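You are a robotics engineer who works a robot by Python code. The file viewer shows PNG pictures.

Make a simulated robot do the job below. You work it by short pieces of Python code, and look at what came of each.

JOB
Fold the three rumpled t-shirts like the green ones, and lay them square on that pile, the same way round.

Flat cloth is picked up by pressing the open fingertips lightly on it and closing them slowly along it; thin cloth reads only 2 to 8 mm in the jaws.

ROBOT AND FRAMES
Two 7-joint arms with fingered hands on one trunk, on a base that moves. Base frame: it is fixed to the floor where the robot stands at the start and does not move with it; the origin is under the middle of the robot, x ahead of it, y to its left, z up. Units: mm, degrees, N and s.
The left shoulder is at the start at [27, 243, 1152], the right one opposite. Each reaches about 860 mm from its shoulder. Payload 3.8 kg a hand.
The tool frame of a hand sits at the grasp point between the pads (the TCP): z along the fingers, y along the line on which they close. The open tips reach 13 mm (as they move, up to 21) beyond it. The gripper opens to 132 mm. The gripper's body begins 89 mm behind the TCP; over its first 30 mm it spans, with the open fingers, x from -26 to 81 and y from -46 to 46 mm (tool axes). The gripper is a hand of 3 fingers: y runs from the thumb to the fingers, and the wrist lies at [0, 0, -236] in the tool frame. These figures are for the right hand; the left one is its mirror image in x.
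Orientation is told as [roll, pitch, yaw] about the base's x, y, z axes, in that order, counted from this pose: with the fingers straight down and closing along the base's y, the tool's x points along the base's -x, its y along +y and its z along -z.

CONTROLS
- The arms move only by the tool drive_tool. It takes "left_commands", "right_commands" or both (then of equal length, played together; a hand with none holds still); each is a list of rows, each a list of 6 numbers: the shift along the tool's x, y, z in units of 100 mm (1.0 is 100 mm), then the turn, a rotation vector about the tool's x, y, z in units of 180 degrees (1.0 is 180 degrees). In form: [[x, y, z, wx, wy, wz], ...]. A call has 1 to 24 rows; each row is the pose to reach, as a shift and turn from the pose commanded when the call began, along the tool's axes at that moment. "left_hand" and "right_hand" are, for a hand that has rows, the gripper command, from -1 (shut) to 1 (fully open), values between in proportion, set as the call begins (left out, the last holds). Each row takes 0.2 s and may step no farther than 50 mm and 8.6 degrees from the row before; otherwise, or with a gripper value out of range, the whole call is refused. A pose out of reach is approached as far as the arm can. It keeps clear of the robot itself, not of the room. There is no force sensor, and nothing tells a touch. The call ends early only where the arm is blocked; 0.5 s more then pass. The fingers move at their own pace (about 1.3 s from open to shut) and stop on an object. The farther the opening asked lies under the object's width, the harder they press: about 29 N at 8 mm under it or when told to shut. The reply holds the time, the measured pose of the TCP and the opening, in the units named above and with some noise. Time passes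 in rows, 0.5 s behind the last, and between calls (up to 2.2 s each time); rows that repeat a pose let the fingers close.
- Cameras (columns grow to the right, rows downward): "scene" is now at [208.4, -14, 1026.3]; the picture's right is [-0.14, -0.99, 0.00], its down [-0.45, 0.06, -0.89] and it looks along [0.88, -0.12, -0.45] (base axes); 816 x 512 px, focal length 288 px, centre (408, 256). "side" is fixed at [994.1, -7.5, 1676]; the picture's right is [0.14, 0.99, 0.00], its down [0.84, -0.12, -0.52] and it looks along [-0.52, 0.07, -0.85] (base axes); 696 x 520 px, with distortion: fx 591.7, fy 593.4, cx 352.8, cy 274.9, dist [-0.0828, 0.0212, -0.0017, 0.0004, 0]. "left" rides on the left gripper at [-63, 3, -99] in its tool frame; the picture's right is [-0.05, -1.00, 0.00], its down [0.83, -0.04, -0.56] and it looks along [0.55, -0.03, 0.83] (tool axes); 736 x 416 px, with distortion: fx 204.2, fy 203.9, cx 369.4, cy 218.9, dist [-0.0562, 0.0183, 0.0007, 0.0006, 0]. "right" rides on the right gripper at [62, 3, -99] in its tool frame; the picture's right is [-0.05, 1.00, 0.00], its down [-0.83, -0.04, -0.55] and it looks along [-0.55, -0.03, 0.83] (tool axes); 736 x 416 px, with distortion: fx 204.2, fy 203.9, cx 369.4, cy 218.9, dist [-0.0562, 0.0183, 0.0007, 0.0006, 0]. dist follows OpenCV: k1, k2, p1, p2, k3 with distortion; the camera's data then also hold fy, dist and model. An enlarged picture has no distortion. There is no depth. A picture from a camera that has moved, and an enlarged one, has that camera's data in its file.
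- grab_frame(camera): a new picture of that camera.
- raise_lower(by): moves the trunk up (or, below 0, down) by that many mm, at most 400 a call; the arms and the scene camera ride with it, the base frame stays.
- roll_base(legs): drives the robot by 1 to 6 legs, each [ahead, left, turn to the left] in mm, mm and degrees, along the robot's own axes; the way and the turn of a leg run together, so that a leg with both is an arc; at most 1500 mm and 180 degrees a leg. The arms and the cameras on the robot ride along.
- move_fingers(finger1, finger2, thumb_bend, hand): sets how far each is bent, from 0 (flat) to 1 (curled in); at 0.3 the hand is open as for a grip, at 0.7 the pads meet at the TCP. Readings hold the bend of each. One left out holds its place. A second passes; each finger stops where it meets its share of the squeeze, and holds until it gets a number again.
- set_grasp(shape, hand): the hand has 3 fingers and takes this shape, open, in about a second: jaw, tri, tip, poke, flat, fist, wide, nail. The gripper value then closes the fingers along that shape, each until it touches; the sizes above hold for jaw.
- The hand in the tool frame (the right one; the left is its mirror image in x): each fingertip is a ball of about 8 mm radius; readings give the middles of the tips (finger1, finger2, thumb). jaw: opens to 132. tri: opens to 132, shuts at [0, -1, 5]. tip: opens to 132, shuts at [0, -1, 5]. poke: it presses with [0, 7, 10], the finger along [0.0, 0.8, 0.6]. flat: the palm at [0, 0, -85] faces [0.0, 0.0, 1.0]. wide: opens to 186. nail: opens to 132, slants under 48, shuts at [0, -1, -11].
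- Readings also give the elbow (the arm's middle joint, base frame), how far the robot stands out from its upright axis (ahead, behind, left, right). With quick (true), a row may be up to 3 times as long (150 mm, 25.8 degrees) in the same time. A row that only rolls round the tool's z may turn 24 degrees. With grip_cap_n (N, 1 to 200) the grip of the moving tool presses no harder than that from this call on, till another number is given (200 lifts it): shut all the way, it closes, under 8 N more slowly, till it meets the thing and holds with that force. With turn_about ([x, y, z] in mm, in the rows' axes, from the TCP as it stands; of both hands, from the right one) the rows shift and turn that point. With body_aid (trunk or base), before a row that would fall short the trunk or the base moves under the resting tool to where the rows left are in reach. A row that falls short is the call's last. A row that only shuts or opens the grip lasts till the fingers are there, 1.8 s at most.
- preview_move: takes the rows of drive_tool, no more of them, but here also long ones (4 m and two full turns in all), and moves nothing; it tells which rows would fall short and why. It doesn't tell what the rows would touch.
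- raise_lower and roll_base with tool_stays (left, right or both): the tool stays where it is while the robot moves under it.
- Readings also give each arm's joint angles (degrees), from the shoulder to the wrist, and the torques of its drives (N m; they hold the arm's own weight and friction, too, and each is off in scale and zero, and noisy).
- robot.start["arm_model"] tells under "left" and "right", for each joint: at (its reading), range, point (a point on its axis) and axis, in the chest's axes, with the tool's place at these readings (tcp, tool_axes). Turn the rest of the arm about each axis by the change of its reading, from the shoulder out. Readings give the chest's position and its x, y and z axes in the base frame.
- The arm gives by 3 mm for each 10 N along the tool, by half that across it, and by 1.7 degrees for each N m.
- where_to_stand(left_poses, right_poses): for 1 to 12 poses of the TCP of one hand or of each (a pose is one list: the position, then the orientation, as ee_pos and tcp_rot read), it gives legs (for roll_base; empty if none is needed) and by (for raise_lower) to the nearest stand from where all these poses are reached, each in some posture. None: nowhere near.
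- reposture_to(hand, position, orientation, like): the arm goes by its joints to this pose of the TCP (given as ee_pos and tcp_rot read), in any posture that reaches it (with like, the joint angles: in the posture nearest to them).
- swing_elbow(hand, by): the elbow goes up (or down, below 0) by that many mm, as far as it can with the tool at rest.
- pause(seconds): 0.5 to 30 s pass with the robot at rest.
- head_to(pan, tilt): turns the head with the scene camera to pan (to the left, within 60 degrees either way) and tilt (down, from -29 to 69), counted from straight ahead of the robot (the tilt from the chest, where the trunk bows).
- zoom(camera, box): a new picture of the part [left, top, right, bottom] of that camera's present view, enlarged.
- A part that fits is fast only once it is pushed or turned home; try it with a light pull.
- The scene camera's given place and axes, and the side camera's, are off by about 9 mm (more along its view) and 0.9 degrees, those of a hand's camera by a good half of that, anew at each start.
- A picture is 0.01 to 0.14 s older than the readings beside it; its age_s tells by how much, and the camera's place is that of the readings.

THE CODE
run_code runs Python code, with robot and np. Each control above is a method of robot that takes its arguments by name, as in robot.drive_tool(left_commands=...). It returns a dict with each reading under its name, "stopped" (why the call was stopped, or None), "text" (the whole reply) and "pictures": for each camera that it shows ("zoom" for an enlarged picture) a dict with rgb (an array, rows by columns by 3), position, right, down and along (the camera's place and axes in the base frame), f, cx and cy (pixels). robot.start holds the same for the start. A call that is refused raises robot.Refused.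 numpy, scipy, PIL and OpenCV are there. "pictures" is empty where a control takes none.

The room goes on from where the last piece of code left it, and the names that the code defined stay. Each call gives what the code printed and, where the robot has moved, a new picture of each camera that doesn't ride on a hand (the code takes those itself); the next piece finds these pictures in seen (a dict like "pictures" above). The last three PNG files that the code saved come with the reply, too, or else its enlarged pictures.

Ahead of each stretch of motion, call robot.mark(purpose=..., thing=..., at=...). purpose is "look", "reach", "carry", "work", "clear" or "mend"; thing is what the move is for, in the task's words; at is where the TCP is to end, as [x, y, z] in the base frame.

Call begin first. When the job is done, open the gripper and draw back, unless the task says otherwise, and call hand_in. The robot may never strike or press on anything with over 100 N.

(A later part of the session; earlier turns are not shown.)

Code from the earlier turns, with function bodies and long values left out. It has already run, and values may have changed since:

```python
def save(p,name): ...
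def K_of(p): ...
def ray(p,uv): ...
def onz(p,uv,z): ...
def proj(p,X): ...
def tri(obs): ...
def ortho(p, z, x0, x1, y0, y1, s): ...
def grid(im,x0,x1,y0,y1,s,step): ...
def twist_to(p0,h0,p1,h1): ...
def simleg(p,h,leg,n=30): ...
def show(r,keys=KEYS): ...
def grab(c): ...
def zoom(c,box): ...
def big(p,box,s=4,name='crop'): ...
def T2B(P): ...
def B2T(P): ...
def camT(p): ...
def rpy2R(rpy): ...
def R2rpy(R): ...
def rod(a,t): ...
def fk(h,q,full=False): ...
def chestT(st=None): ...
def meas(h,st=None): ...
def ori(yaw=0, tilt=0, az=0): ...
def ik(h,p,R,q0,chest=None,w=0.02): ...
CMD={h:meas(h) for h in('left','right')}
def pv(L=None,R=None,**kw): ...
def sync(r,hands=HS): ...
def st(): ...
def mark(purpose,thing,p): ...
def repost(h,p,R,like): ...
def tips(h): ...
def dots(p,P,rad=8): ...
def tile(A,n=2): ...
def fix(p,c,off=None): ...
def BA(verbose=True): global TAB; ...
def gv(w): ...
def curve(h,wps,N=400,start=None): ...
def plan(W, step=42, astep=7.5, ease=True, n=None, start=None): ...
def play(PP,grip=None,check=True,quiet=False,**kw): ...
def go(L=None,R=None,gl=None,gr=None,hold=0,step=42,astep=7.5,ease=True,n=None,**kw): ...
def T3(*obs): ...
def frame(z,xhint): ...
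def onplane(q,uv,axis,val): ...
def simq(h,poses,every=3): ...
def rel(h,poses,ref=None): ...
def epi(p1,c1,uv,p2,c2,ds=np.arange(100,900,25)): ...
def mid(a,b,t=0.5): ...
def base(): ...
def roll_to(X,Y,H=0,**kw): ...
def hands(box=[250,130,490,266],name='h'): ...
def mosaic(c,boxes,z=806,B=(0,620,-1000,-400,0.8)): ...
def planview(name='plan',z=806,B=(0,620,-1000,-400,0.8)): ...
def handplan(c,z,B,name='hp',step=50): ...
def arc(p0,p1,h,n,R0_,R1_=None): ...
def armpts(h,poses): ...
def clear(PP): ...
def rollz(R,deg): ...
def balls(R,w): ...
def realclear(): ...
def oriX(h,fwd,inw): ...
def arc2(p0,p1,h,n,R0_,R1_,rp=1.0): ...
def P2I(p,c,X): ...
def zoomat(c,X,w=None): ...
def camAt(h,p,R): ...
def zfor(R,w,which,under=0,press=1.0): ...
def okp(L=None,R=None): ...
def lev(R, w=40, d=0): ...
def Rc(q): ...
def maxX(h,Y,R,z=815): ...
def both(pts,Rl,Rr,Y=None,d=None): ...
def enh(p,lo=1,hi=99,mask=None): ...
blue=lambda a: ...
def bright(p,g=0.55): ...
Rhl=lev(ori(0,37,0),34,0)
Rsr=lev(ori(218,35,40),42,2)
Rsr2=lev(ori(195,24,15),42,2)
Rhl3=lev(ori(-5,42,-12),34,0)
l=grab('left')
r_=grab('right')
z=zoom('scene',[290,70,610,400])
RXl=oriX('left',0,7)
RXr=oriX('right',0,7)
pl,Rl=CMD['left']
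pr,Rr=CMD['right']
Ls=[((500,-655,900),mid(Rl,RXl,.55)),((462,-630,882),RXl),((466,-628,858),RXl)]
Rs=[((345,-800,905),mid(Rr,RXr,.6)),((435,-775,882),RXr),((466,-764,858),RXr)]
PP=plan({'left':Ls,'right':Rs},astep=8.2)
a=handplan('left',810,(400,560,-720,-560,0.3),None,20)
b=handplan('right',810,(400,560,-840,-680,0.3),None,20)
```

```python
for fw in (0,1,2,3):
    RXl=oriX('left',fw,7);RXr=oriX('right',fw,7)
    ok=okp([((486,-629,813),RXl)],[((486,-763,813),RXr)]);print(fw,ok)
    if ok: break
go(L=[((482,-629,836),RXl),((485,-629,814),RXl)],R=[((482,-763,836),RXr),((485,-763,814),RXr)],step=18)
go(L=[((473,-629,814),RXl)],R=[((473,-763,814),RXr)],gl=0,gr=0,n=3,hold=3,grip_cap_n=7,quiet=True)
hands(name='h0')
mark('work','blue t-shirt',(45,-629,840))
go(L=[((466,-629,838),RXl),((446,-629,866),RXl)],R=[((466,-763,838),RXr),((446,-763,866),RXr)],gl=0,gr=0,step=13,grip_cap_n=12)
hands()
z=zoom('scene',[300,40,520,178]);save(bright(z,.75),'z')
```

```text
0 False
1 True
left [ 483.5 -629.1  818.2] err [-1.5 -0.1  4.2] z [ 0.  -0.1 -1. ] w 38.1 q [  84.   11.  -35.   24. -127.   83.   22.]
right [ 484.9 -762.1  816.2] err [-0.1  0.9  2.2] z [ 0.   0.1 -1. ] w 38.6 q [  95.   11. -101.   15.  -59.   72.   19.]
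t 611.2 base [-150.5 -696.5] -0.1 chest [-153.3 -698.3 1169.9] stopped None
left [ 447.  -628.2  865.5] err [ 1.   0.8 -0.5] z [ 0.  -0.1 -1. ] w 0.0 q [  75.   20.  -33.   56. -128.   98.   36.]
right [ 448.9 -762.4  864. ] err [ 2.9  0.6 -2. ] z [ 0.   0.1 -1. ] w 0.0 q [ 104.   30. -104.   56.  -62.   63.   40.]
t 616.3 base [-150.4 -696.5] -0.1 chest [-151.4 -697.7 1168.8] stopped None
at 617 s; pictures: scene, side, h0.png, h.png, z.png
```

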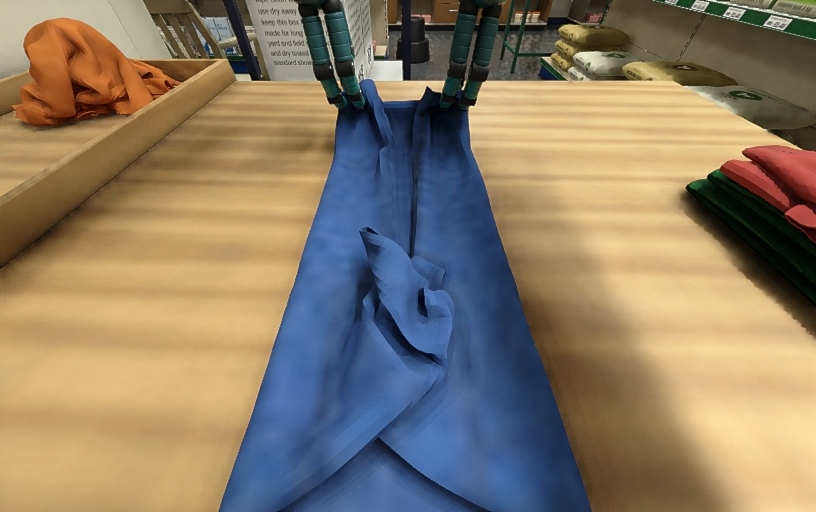

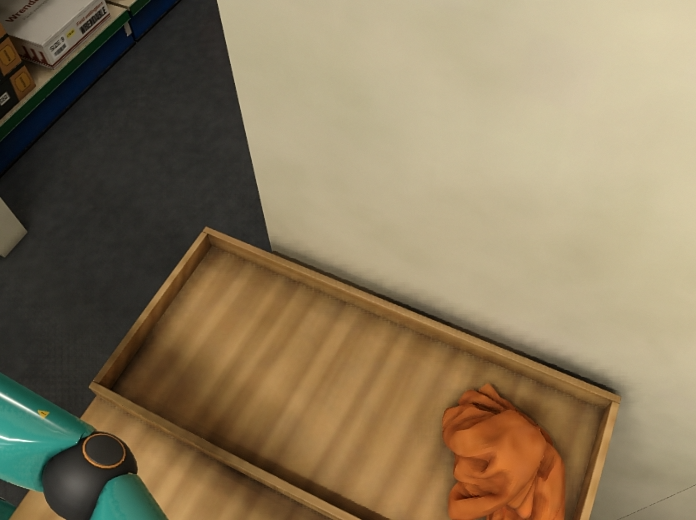

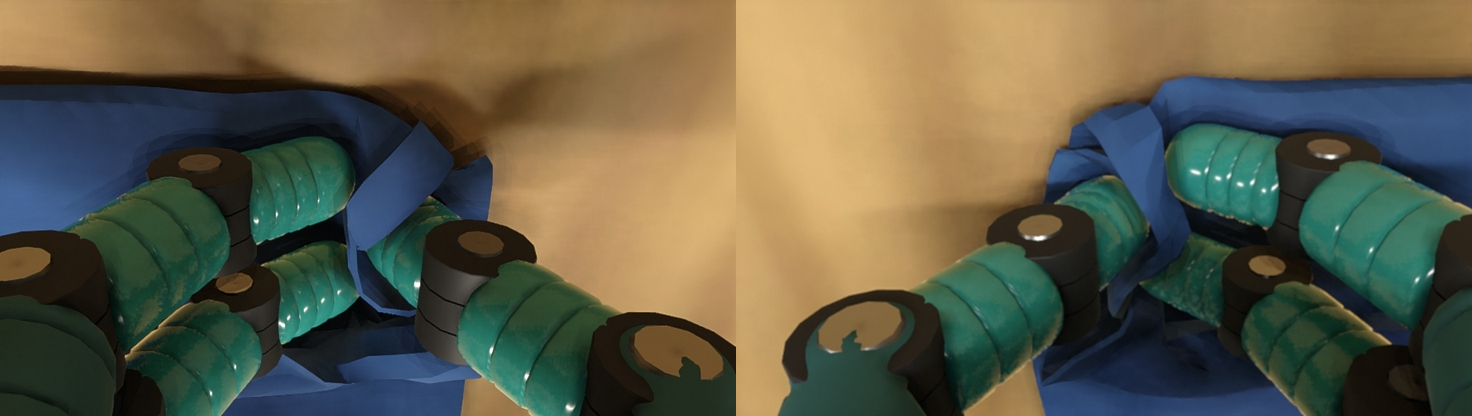

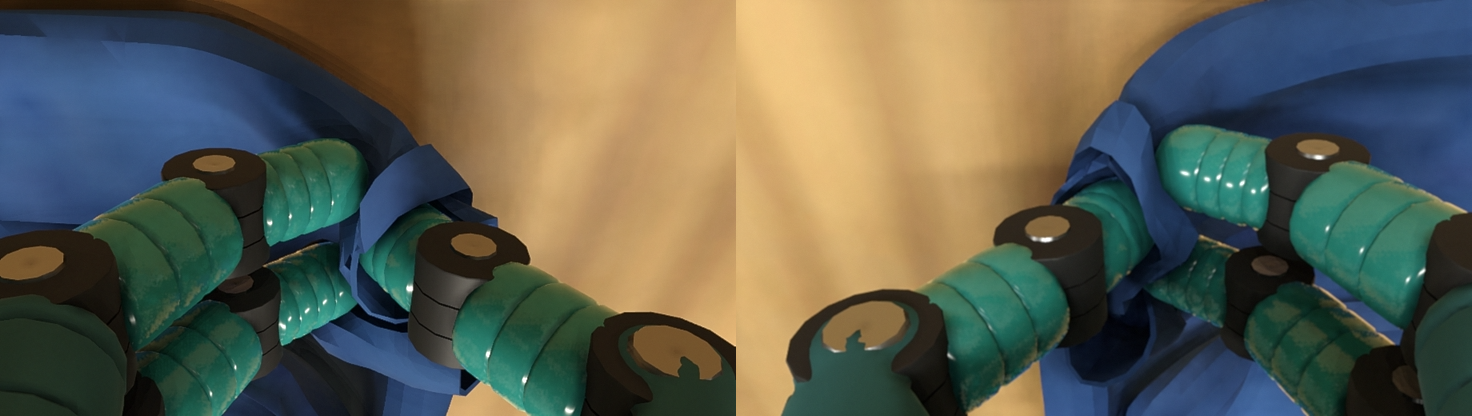

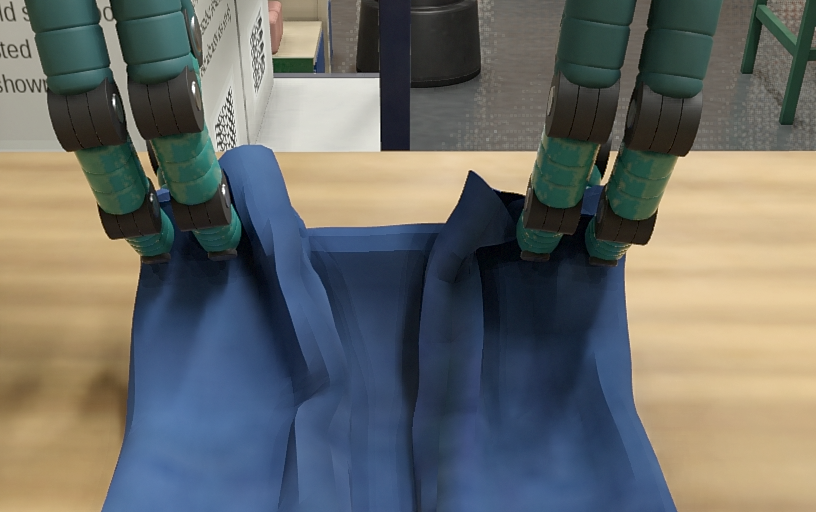

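```python
RXl=oriX('left',1,9);RXr=oriX('right',1,9)
go(L=[((385,-629,925),RXl),((328,-629,975),RXl)],R=[((385,-763,925),RXr),((328,-763,975),RXr)],step=26,quiet=True)
b=base();roll_to(b[0]-150,-697,0)
planview(B=(-20,400,-880,-520,0.6))
z=zoom('scene',[250,20,580,350]);save(bright(z,.7),'z')
```

```text
[]
left [ 177.5 -629.3  976. ] err [0. 0. 0.] z [ 0.  -0.1 -1. ] w 0.0 q [  77.   39.  -42.   98. -102.  105.   67.]
right [ 176.8 -762.5  972.7] err [0. 0. 0.] z [ 0.   0.2 -1. ] w 0.0 q [ 120.   50. -105.   98.  -64.   60.   61.]
t 622.4 base [-300.7 -693.7] -0.3 chest [-301. -698. 1168.] stopped None
at 622 s; pictures: scene, side, plan.png, z.png
```

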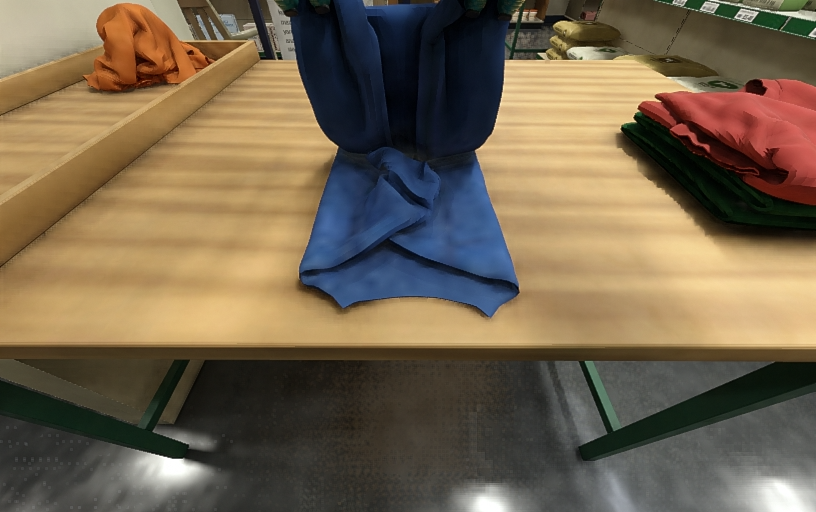

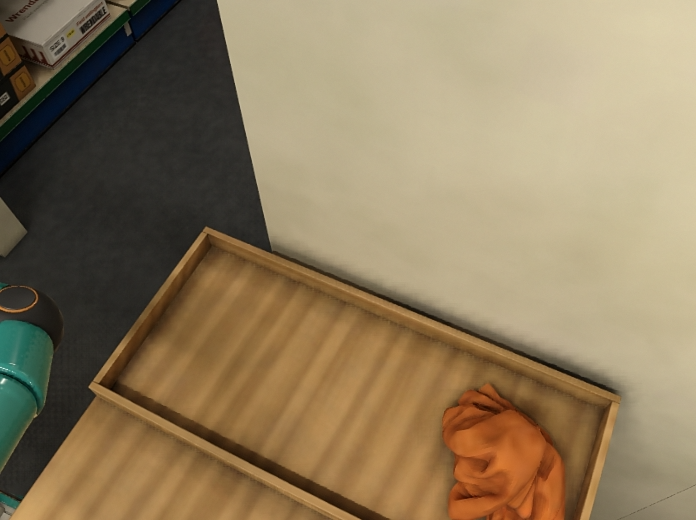

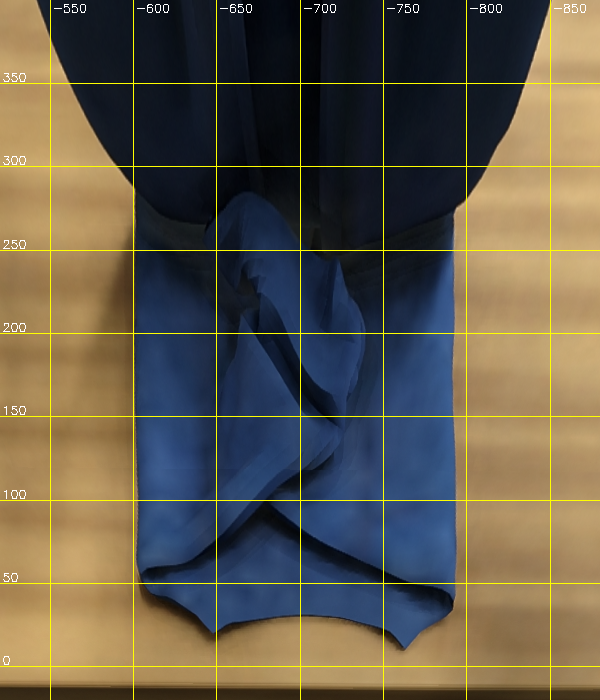

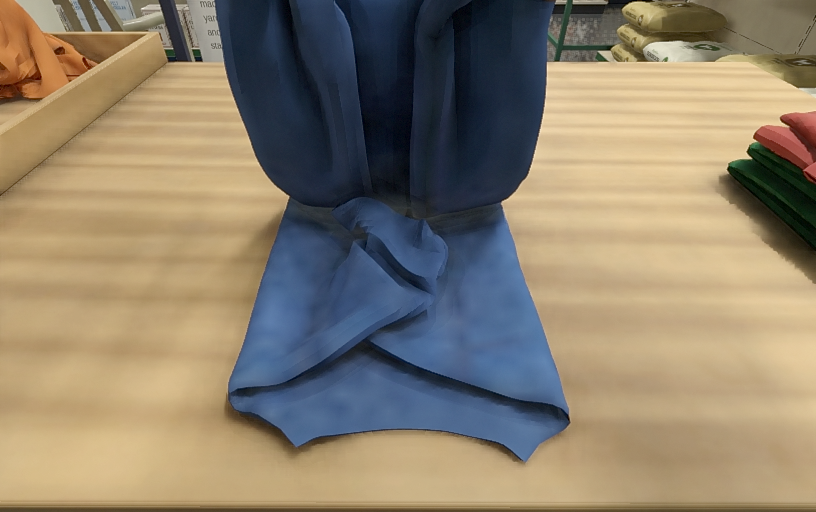

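```python
RXl=oriX('left',0,9);RXr=oriX('right',0,9)
mark('work','blue t-shirt',(54,-629,838))
go(L=[((128,-629,930),RXl),((84,-629,884),RXl),((55,-629,838),RXl)],R=[((126,-763,930),RXr),((80,-763,884),RXr),((50,-763,838),RXr)],step=24)
a=handplan('left',825,(0,320,-720,-540,0.5),None,25)
b=handplan('right',825,(0,320,-850,-670,0.5),None,25)
save({'rgb':np.hstack([a,b])},'a')
l=grab('left');r_=grab('right')
save({'rgb':np.vstack([l['rgb'],r_['rgb']])},'lr')
```

```text
left [  53.5 -629.   838. ] err [-1.5  0.   0. ] z [-0.  -0.2 -1. ] w 0.0 q [  62.   44.  -57.  121. -112.   91.   82.]
right [  50.4 -765.1  838.6] err [ 0.4 -2.1  0.6] z [ 0.   0.2 -1. ] w 0.0 q [ 114.   46. -117.  122.  -95.   40.   96.]
t 625.2 base [-301.  -693.8] -0.3 chest [-301.9 -696.9 1166.9] stopped None
at 628 s; pictures: scene, side, a.png, lr.png
```

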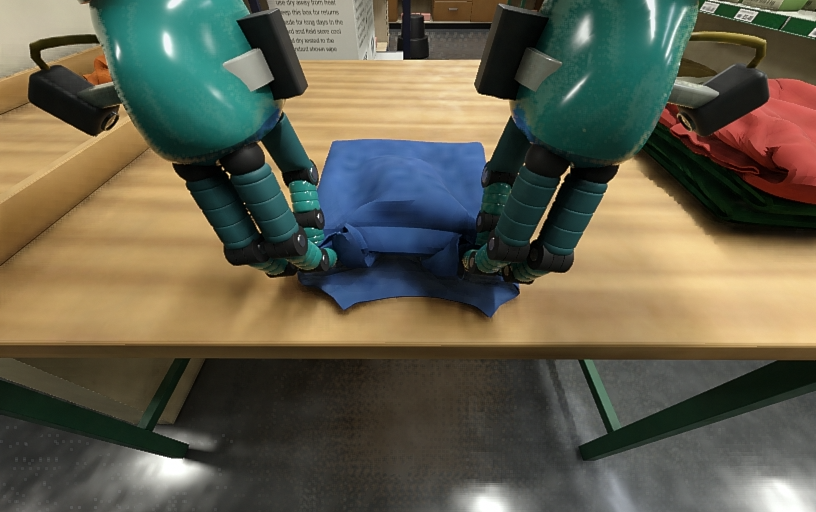

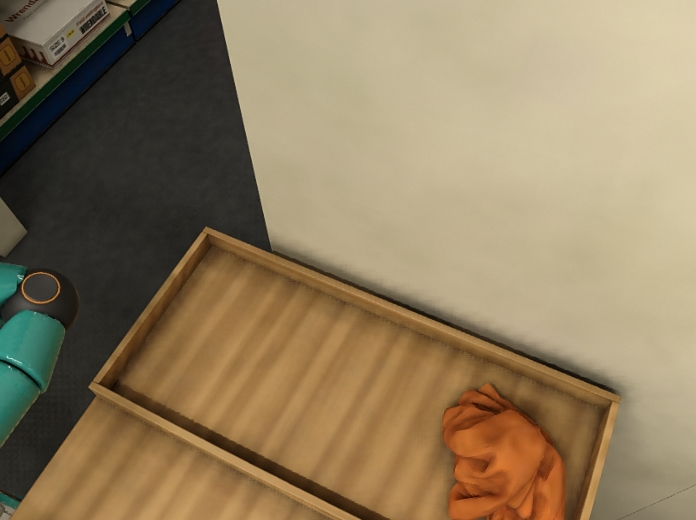

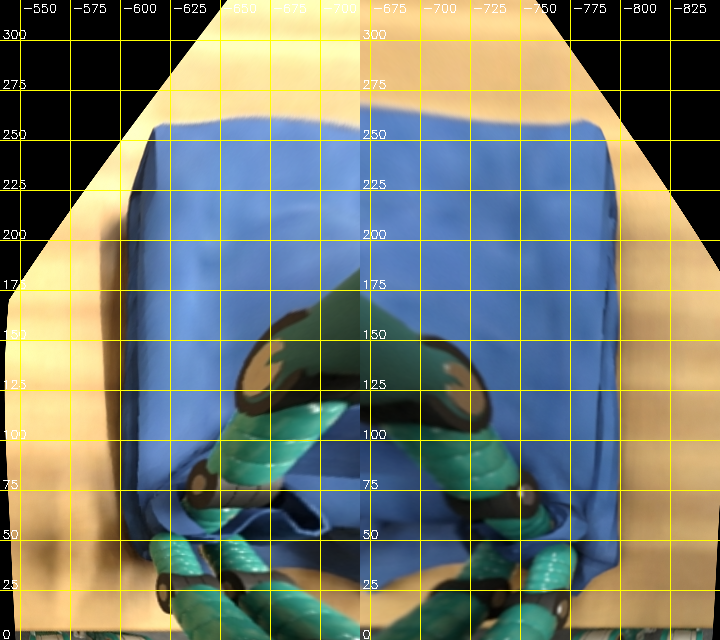

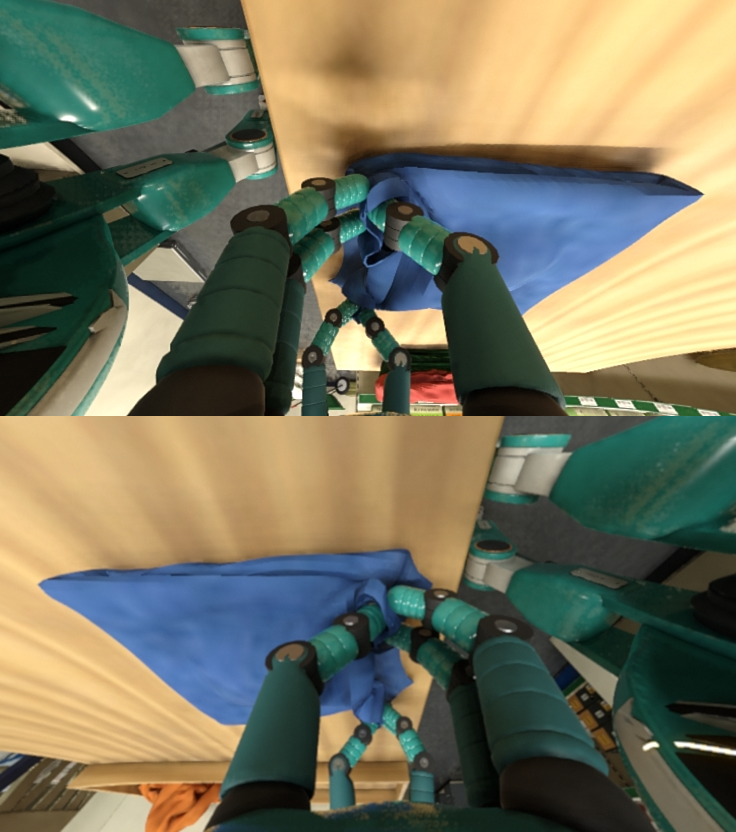

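```python
pl=CMD['left'][0];pr=CMD['right'][0]
mark('clear','blue t-shirt',pl+[-30,12,62])
go(L=[(pl+[-9,0,1],RXl)],R=[(pr+[-9,0,1],RXr)],gl=30,gr=30,n=2,hold=1,quiet=True)
go(L=[(pl+[-26,0,12],RXl),(pl+[-35,4,32],RXl),(pl+[-30,12,62],RXl)],R=[(pr+[-26,0,12],RXr),(pr+[-35,-4,32],RXr),(pr+[-30,-12,62],RXr)],step=18)
l=grab('left');r_=grab('right')
save({'rgb':np.vstack([l['rgb'],r_['rgb']])},'lr')
z=zoom('scene',[250,115,570,335]);save(bright(z,.75),'z')
```

```text
left [  24.5 -616.3  899.2] err [-0.5  0.7 -0.8] z [-0.  -0.2 -1. ] w 31.0 q [  65.   48.  -52.  131. -104.   96.   89.]
right [  21.2 -773.6  898.5] err [ 1.2  1.4 -1.5] z [ 0.   0.2 -1. ] w 30.8 q [ 122.   52. -116.  131.  -89.   43.   96.]
t 631.3 base [-301.  -693.8] -0.3 chest [-302.4 -698.1 1169.2] stopped None
at 631 s; pictures: scene, side, lr.png, z.png
```

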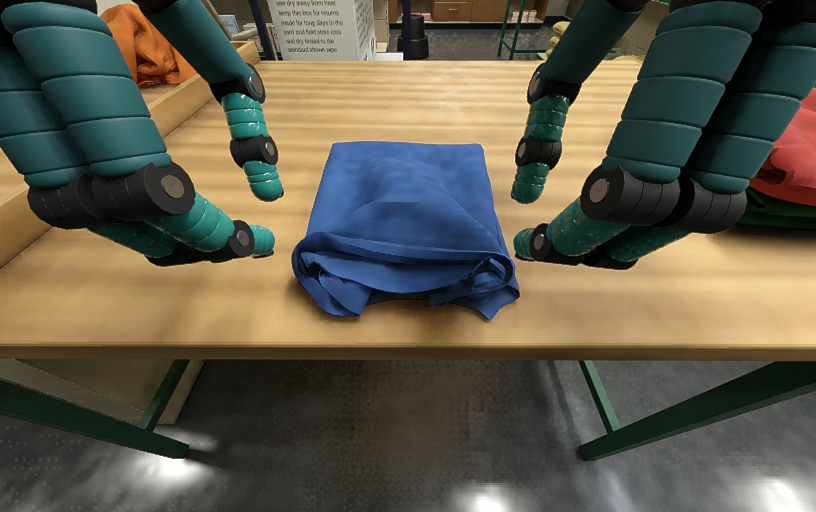

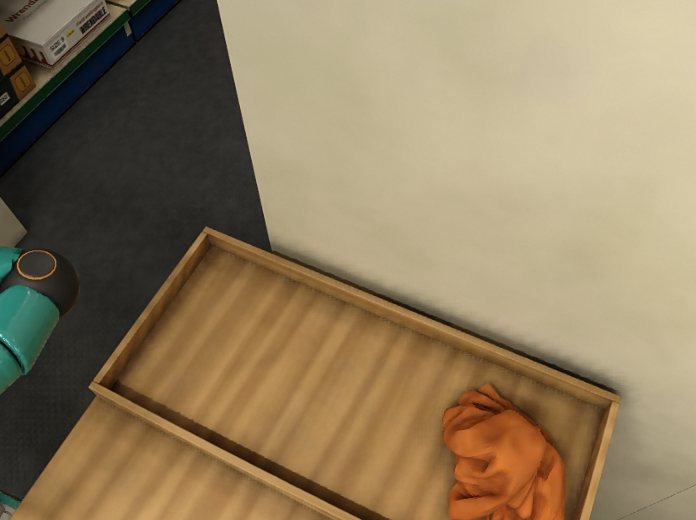

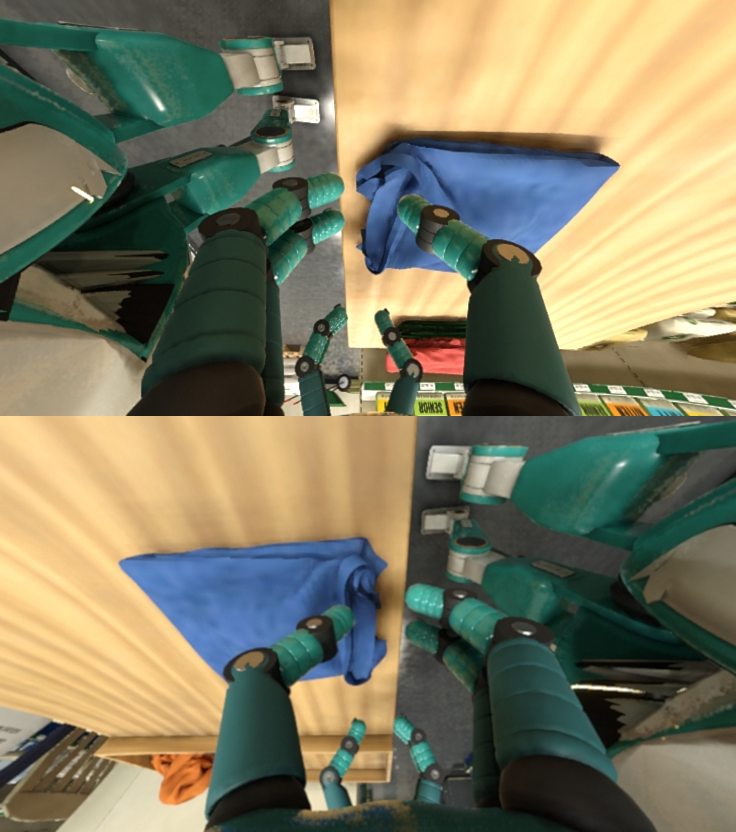

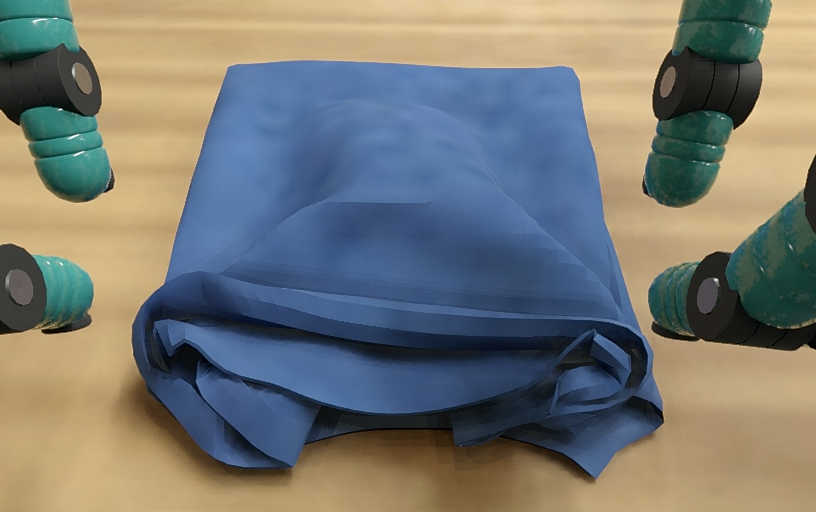

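```python
RCl=oriX('left',-12,8);RCr=oriX('right',-12,8)
mark('reach','folded blue t-shirt',(232,-633,818))
go(L=[((125,-624,900),mid(RXl,RCl,.5)),((228,-633,868),RCl)],R=[((125,-769,900),mid(RXr,RCr,.5)),((228,-761,868),RCr)],gl=50,gr=50)
a=handplan('left',813,(120,320,-720,-550,0.4),None,20)
b=handplan('right',813,(120,320,-840,-670,0.4),None,20)
save({'rgb':np.hstack([a,b])},'a')
```

```text
left [ 227.2 -632.8  868.7] err [-0.8  0.2  0.7] z [-0.2 -0.1 -1. ] w 50.1 q [ 81.  29. -55.  63. -96.  96.  47.]
right [ 227.4 -760.   869. ] err [-0.6  1.   1. ] z [-0.2  0.1 -1. ] w 50.4 q [ 104.   33. -103.   62.  -56.   71.   41.]
t 633.2 base [-301.  -693.8] -0.3 chest [-302.2 -698.2 1169.1] stopped None
at 633 s; pictures: scene, side, a.png
```

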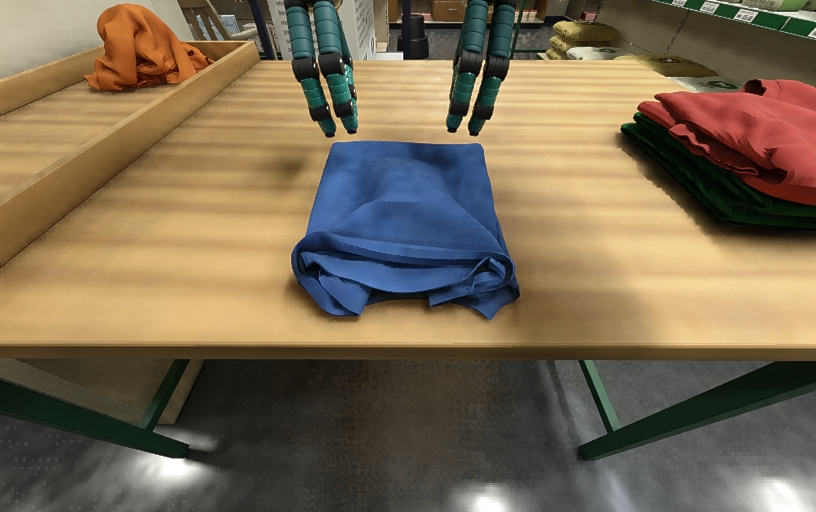

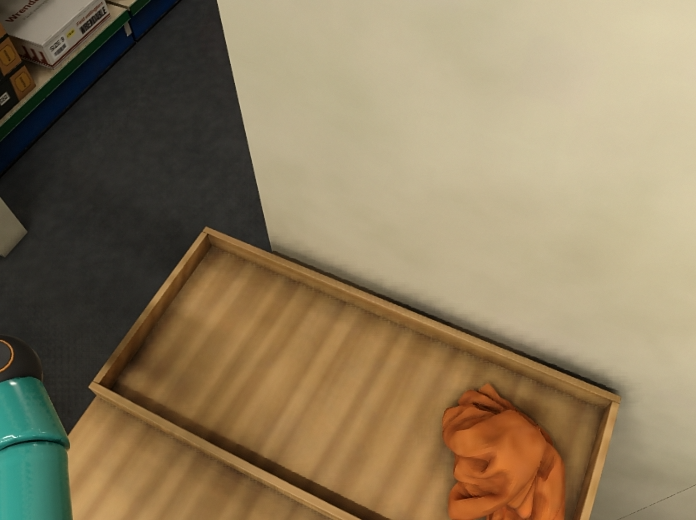

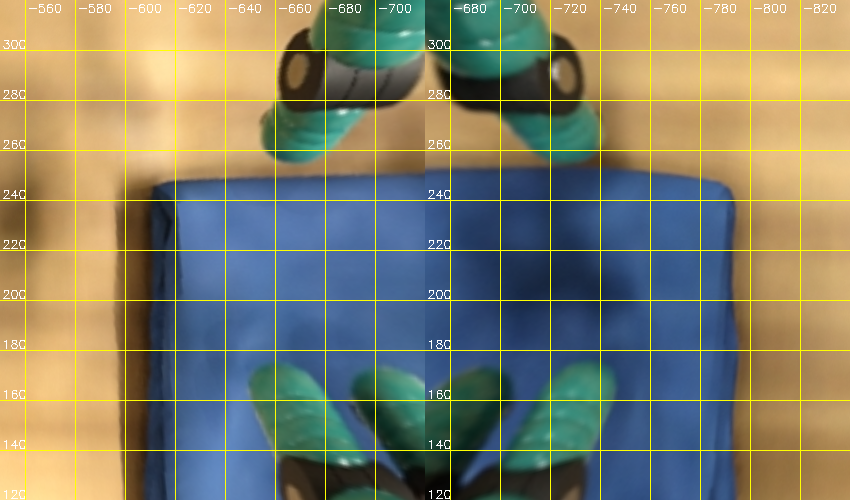

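```python
import inspect
st()
planview('plan',z=820,B=(-20,420,-1280,-560,0.8))
p=grab('scene');save(p,'sc')
print(RCl,RCr,zfor(RCl,50,'t'),zfor(RCl,50,'f'),balls(RCl,50))
```

```text
left [ 227.2 -632.8  868.7] err [-0.8  0.2  0.7] z [-0.2 -0.1 -1. ] w 50.1 q [ 81.  29. -55.  63. -96.  96.  47.]
right [ 227.4 -760.   869. ] err [-0.6  1.   1. ] z [-0.2  0.1 -1. ] w 50.4 q [ 104.   33. -103.   62.  -56.   71.   41.]
t 633.2 base [-301.  -693.8] -0.3 chest [-302.2 -698.2 1169.1] stopped None
[[ 0.  -1.  -0.2]
 [-1.   0.  -0.1]
 [ 0.1  0.2 -1. ]] [[-0.  -1.  -0.2]
 [-1.   0.   0.1]
 [-0.1  0.2 -1. ]] 818.4435108298953 807.1156378981175 [[-33.  -12.6   3.7]
 [-33.7  11.2   0.4]
 [ 32.4  -0.6 -10.9]]
at 633 s; pictures: plan.png, sc.png
```

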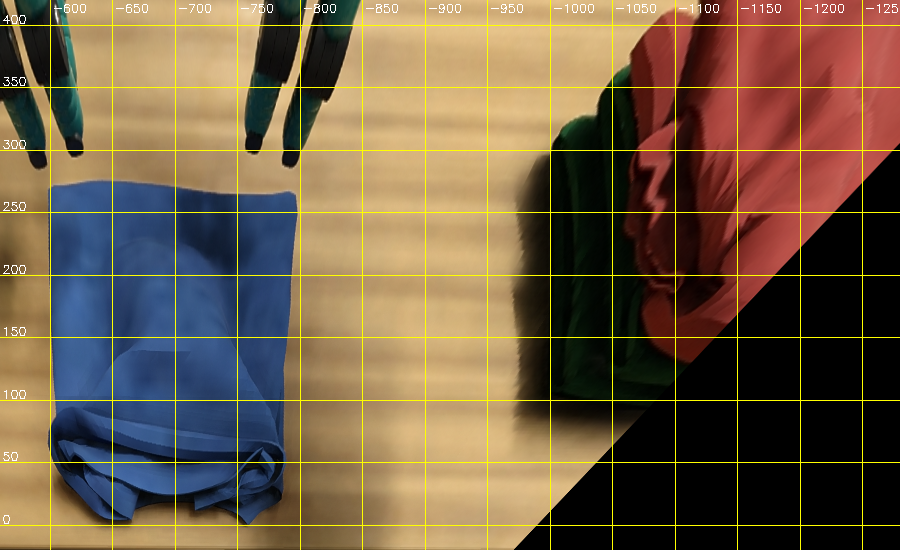

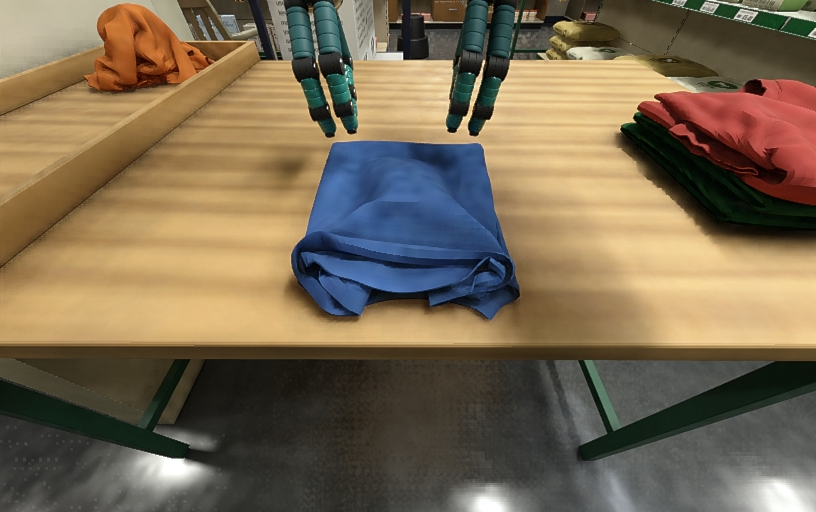

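```python
mark('reach','folded blue t-shirt',(227,-702,820))
go(L=[((226,-637,835),RCl),((226,-638,820),RCl)],R=[((228,-765,835),RCr),((228,-766,820),RCr)],n=4,hold=1)
print(tips('left'),tips('right'))
a=grab('left');b=grab('right')
save({'rgb':np.vstack([a['rgb'],b['rgb']])},'hc')
```

```text
left [ 225.5 -636.5  820.7] err [-0.5  1.5  0.7] z [-0.2 -0.1 -1. ] w 50.1 q [ 78.  27. -57.  59. -99.  91.  45.]
right [ 229.7 -766.2  822.2] err [ 1.7 -0.2  2.2] z [-0.2  0.1 -1. ] w 50.4 q [  99.   31. -104.   58.  -57.   68.   38.]
t 634.3 base [-301.  -693.8] -0.3 chest [-302.9 -698.2 1169.3] stopped None
[[ 191.1 -624.9  821.1]
 [ 193.5 -648.5  824. ]
 [ 256.9 -637.   810. ]] [[ 196.4 -777.3  822.6]
 [ 197.2 -753.1  825.6]
 [ 261.2 -766.3  811.4]]
at 634 s; pictures: scene, side, hc.png
```

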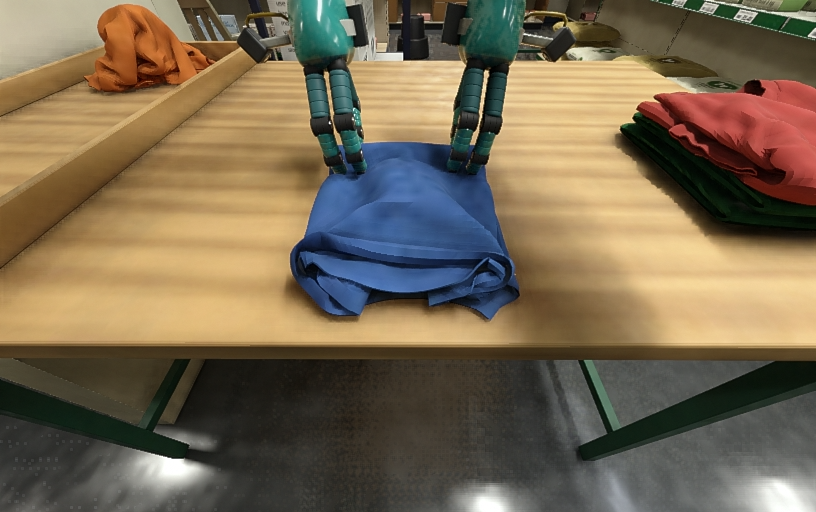

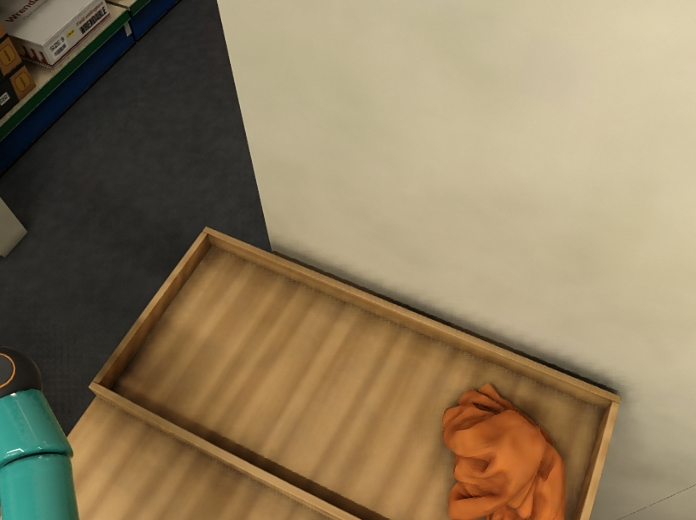

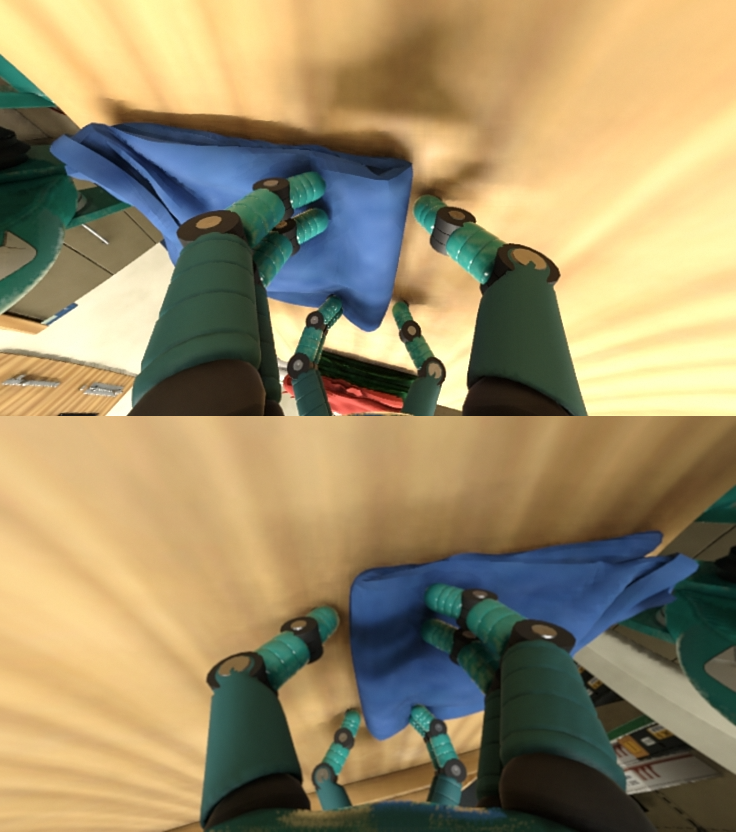

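```python
go(L=[((214,-638,815),RCl)],R=[((215,-766,814.5),RCr)],gl=0,gr=0,n=4,hold=4,grip_cap_n=7)
print(tips('left'),tips('right'))
mark('carry','folded blue t-shirt',(130,-1114,905))
go(L=[((212,-638,850),oriX('left',-9,8)),((205,-638,890),oriX('left',-5,8))],R=[((212,-766,850),oriX('right',-9,8)),((205,-766,890),oriX('right',-5,8))],step=22,grip_cap_n=14)
a=grab('left');b=grab('right')
save({'rgb':np.vstack([a['rgb'],b['rgb']])},'hc')
```

```text
left [ 212.7 -638.   818.7] err [-1.3  0.   3.7] z [-0.2 -0.1 -1. ] w 10.2 q [ 76.  28. -57.  64. -99.  91.  48.]
right [ 216.4 -765.2  819.6] err [1.4 0.8 5.1] z [-0.2  0.1 -1. ] w 11.9 q [  99.   32. -104.   63.  -58.   66.   41.]
t 636.4 base [-301.  -693.8] -0.3 chest [-303.6 -697.4 1168.7] stopped None
[[ 195.7 -626.7  813.6]
 [ 199.5 -650.3  817.6]
 [ 227.2 -638.3  810.6]] [[ 195.7 -776.5  815.6]
 [ 202.2 -752.3  819. ]
 [ 230.7 -764.4  811.4]]
left [ 205.1 -638.8  889.9] err [ 0.1 -0.8 -0.1] z [-0.1 -0.1 -1. ] w 6.3 q [ 78.  36. -55.  81. -99.  94.  58.]
right [ 205.2 -765.3  891.9] err [0.2 0.7 1.9] z [-0.1  0.1 -1. ] w 5.3 q [ 110.   42. -106.   82.  -61.   61.   51.]
t 638.7 base [-301.  -693.8] -0.3 chest [-303.2 -697.1 1168.5] stopped None
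at 639 s; pictures: scene, side, hc.png
```

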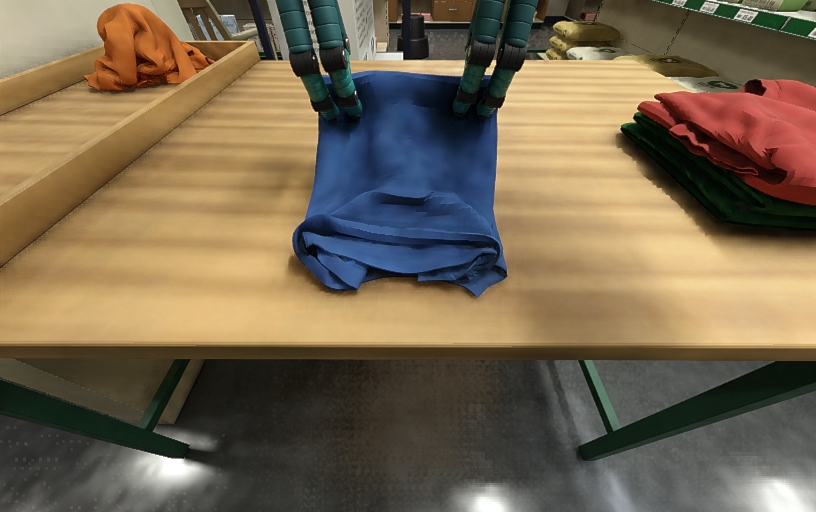

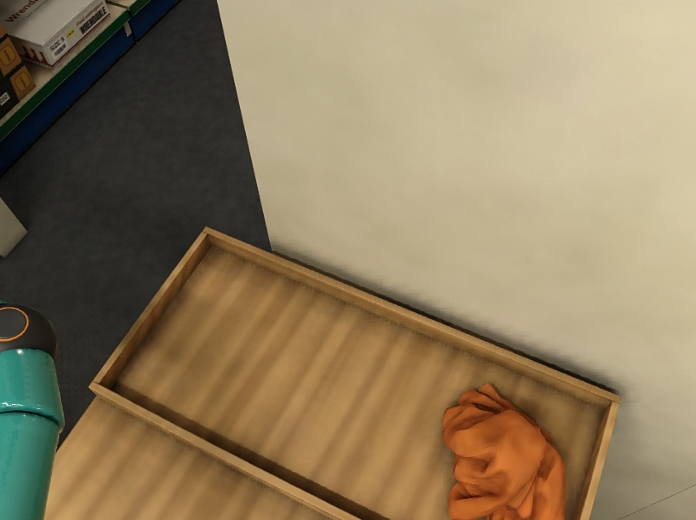

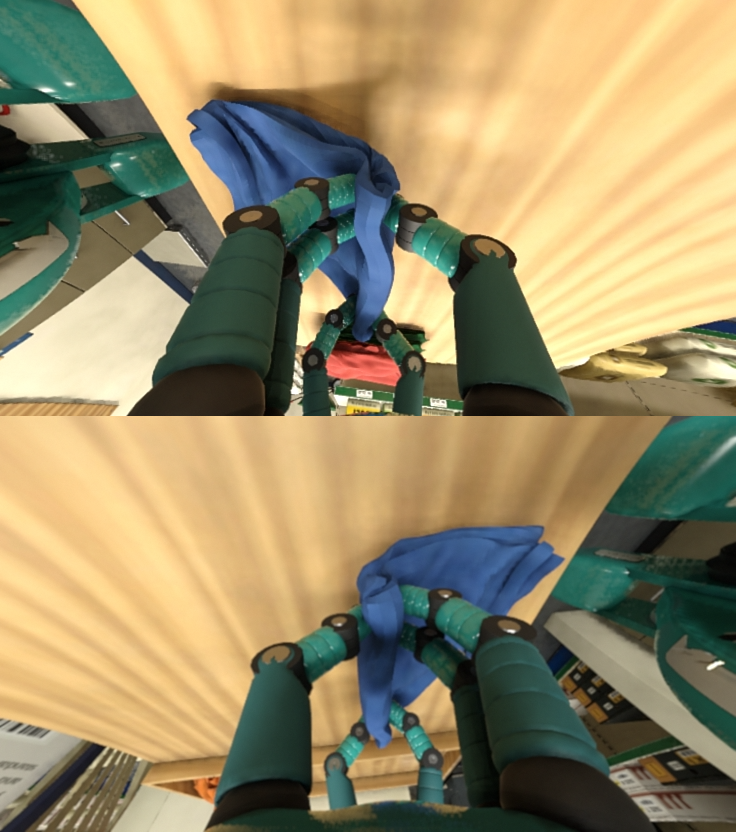

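```python
Rl8=oriX('left',8,9);Rr8=oriX('right',8,9)
go(**both([(200,960),(205,1050),(225,1145)],[oriX('left',-1,8),oriX('left',4,9),Rl8],[oriX('right',-1,8),oriX('right',4,9),Rr8],Y=-702,d=64),step=30)
a=grab('left');b=grab('right')
save({'rgb':np.vstack([a['rgb'],b['rgb']])},'hc')
```

```text
left [ 223.7 -636.2 1143.2] err [-1.3  1.8 -1.8] z [ 0.1 -0.2 -1. ] w 6.3 q [105.  45. -54.  82. -86. 102.  62.]
right [ 225.3 -766.3 1145.9] err [ 0.3 -0.3  0.9] z [ 0.1  0.2 -1. ] w 5.4 q [132.  51. -99.  82. -56.  77.  52.]
t 641.6 base [-301.  -693.8] -0.3 chest [-302.9 -697.1 1168.2] stopped None
at 642 s; pictures: scene, side, hc.png
```

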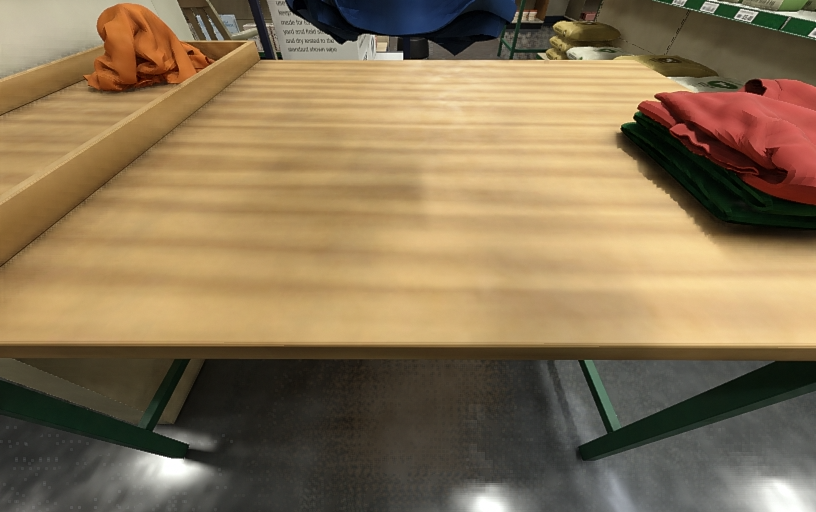

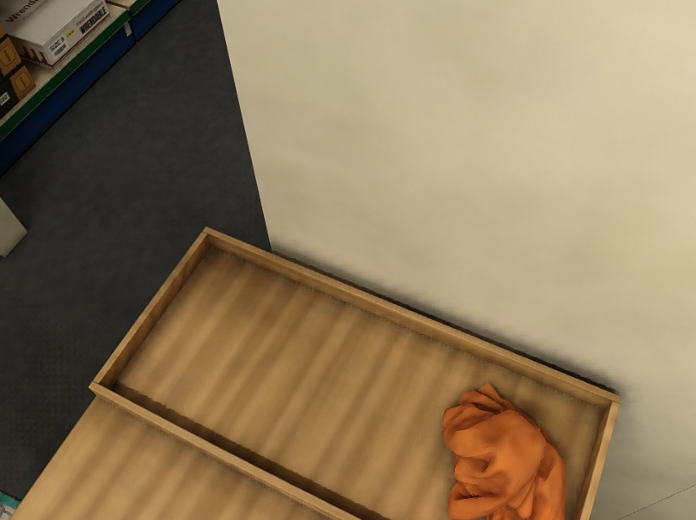

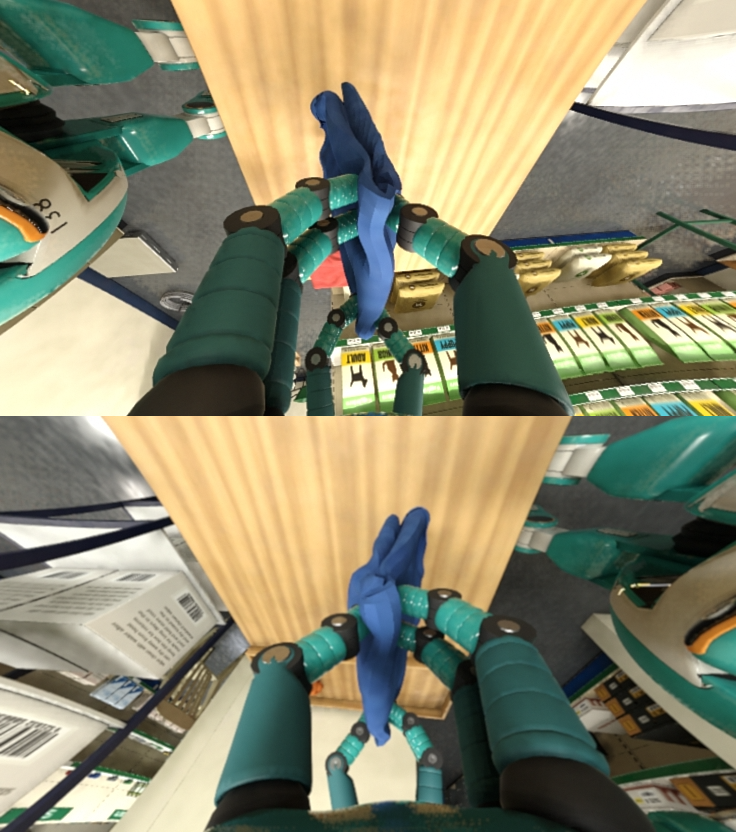

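```python
p=grab('scene')
pf=fix(p,'scene')
for uv in [(456,53),(340,43),(400,34)]:
    for X in (190,225):
        try: print(uv,X,onplane(pf,uv,np.array([X,0,0.]),np.array([1,0,0.])))
        except Exception as e: print(e)
```

```text
arrays used as indices must be of integer (or boolean) type
arrays used as indices must be of integer (or boolean) type
arrays used as indices must be of integer (or boolean) type
arrays used as indices must be of integer (or boolean) type
arrays used as indices must be of integer (or boolean) type
arrays used as indices must be of integer (or boolean) type
at 642 s; pictures: none, as the robot has not moved
```

```python
for uv in [(456,53),(340,43),(400,34)]:
    for X in (190,225):
        print(uv,X,onplane(pf,uv,0,X))
```

```text
(456, 53) 190 [ 190.  -741.4  937.3]
(456, 53) 225 [ 225.  -746.3  929.6]
(340, 43) 190 [ 190.  -643.4  944.9]
(340, 43) 225 [ 225.  -636.7  938.1]
(400, 34) 190 [ 190.  -693.9  950.7]
(400, 34) 225 [ 225.  -693.1  944.5]
at 642 s; pictures: none, as the robot has not moved
```

```python
roll_to(-335,-1120,0)
print(CMD['left'][0],CMD['right'][0])
p=zoom('scene',[230,0,590,226]);save(p,'z1')
a=grab('left');b=grab('right')
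save({'rgb':np.vstack([a['rgb'],b['rgb']])},'hc')
```

```text
[]
left [  192.6 -1055.6  1143.1] err [0. 0. 0.] z [ 0.1 -0.2 -1. ] w 6.3 q [105.  45. -54.  82. -86. 102.  62.]
right [  192.4 -1184.5  1145.7] err [0. 0. 0.] z [ 0.1  0.2 -1. ] w 5.4 q [132.  51. -99.  82. -56.  77.  52.]
t 646.4 base [ -335.8 -1118.5] 0.3 chest [ -335.  -1118.8  1170. ] stopped None
[  192.6 -1055.6  1143.1] [  192.4 -1184.5  1145.7]
at 647 s; pictures: scene, side, z1.png, hc.png
```

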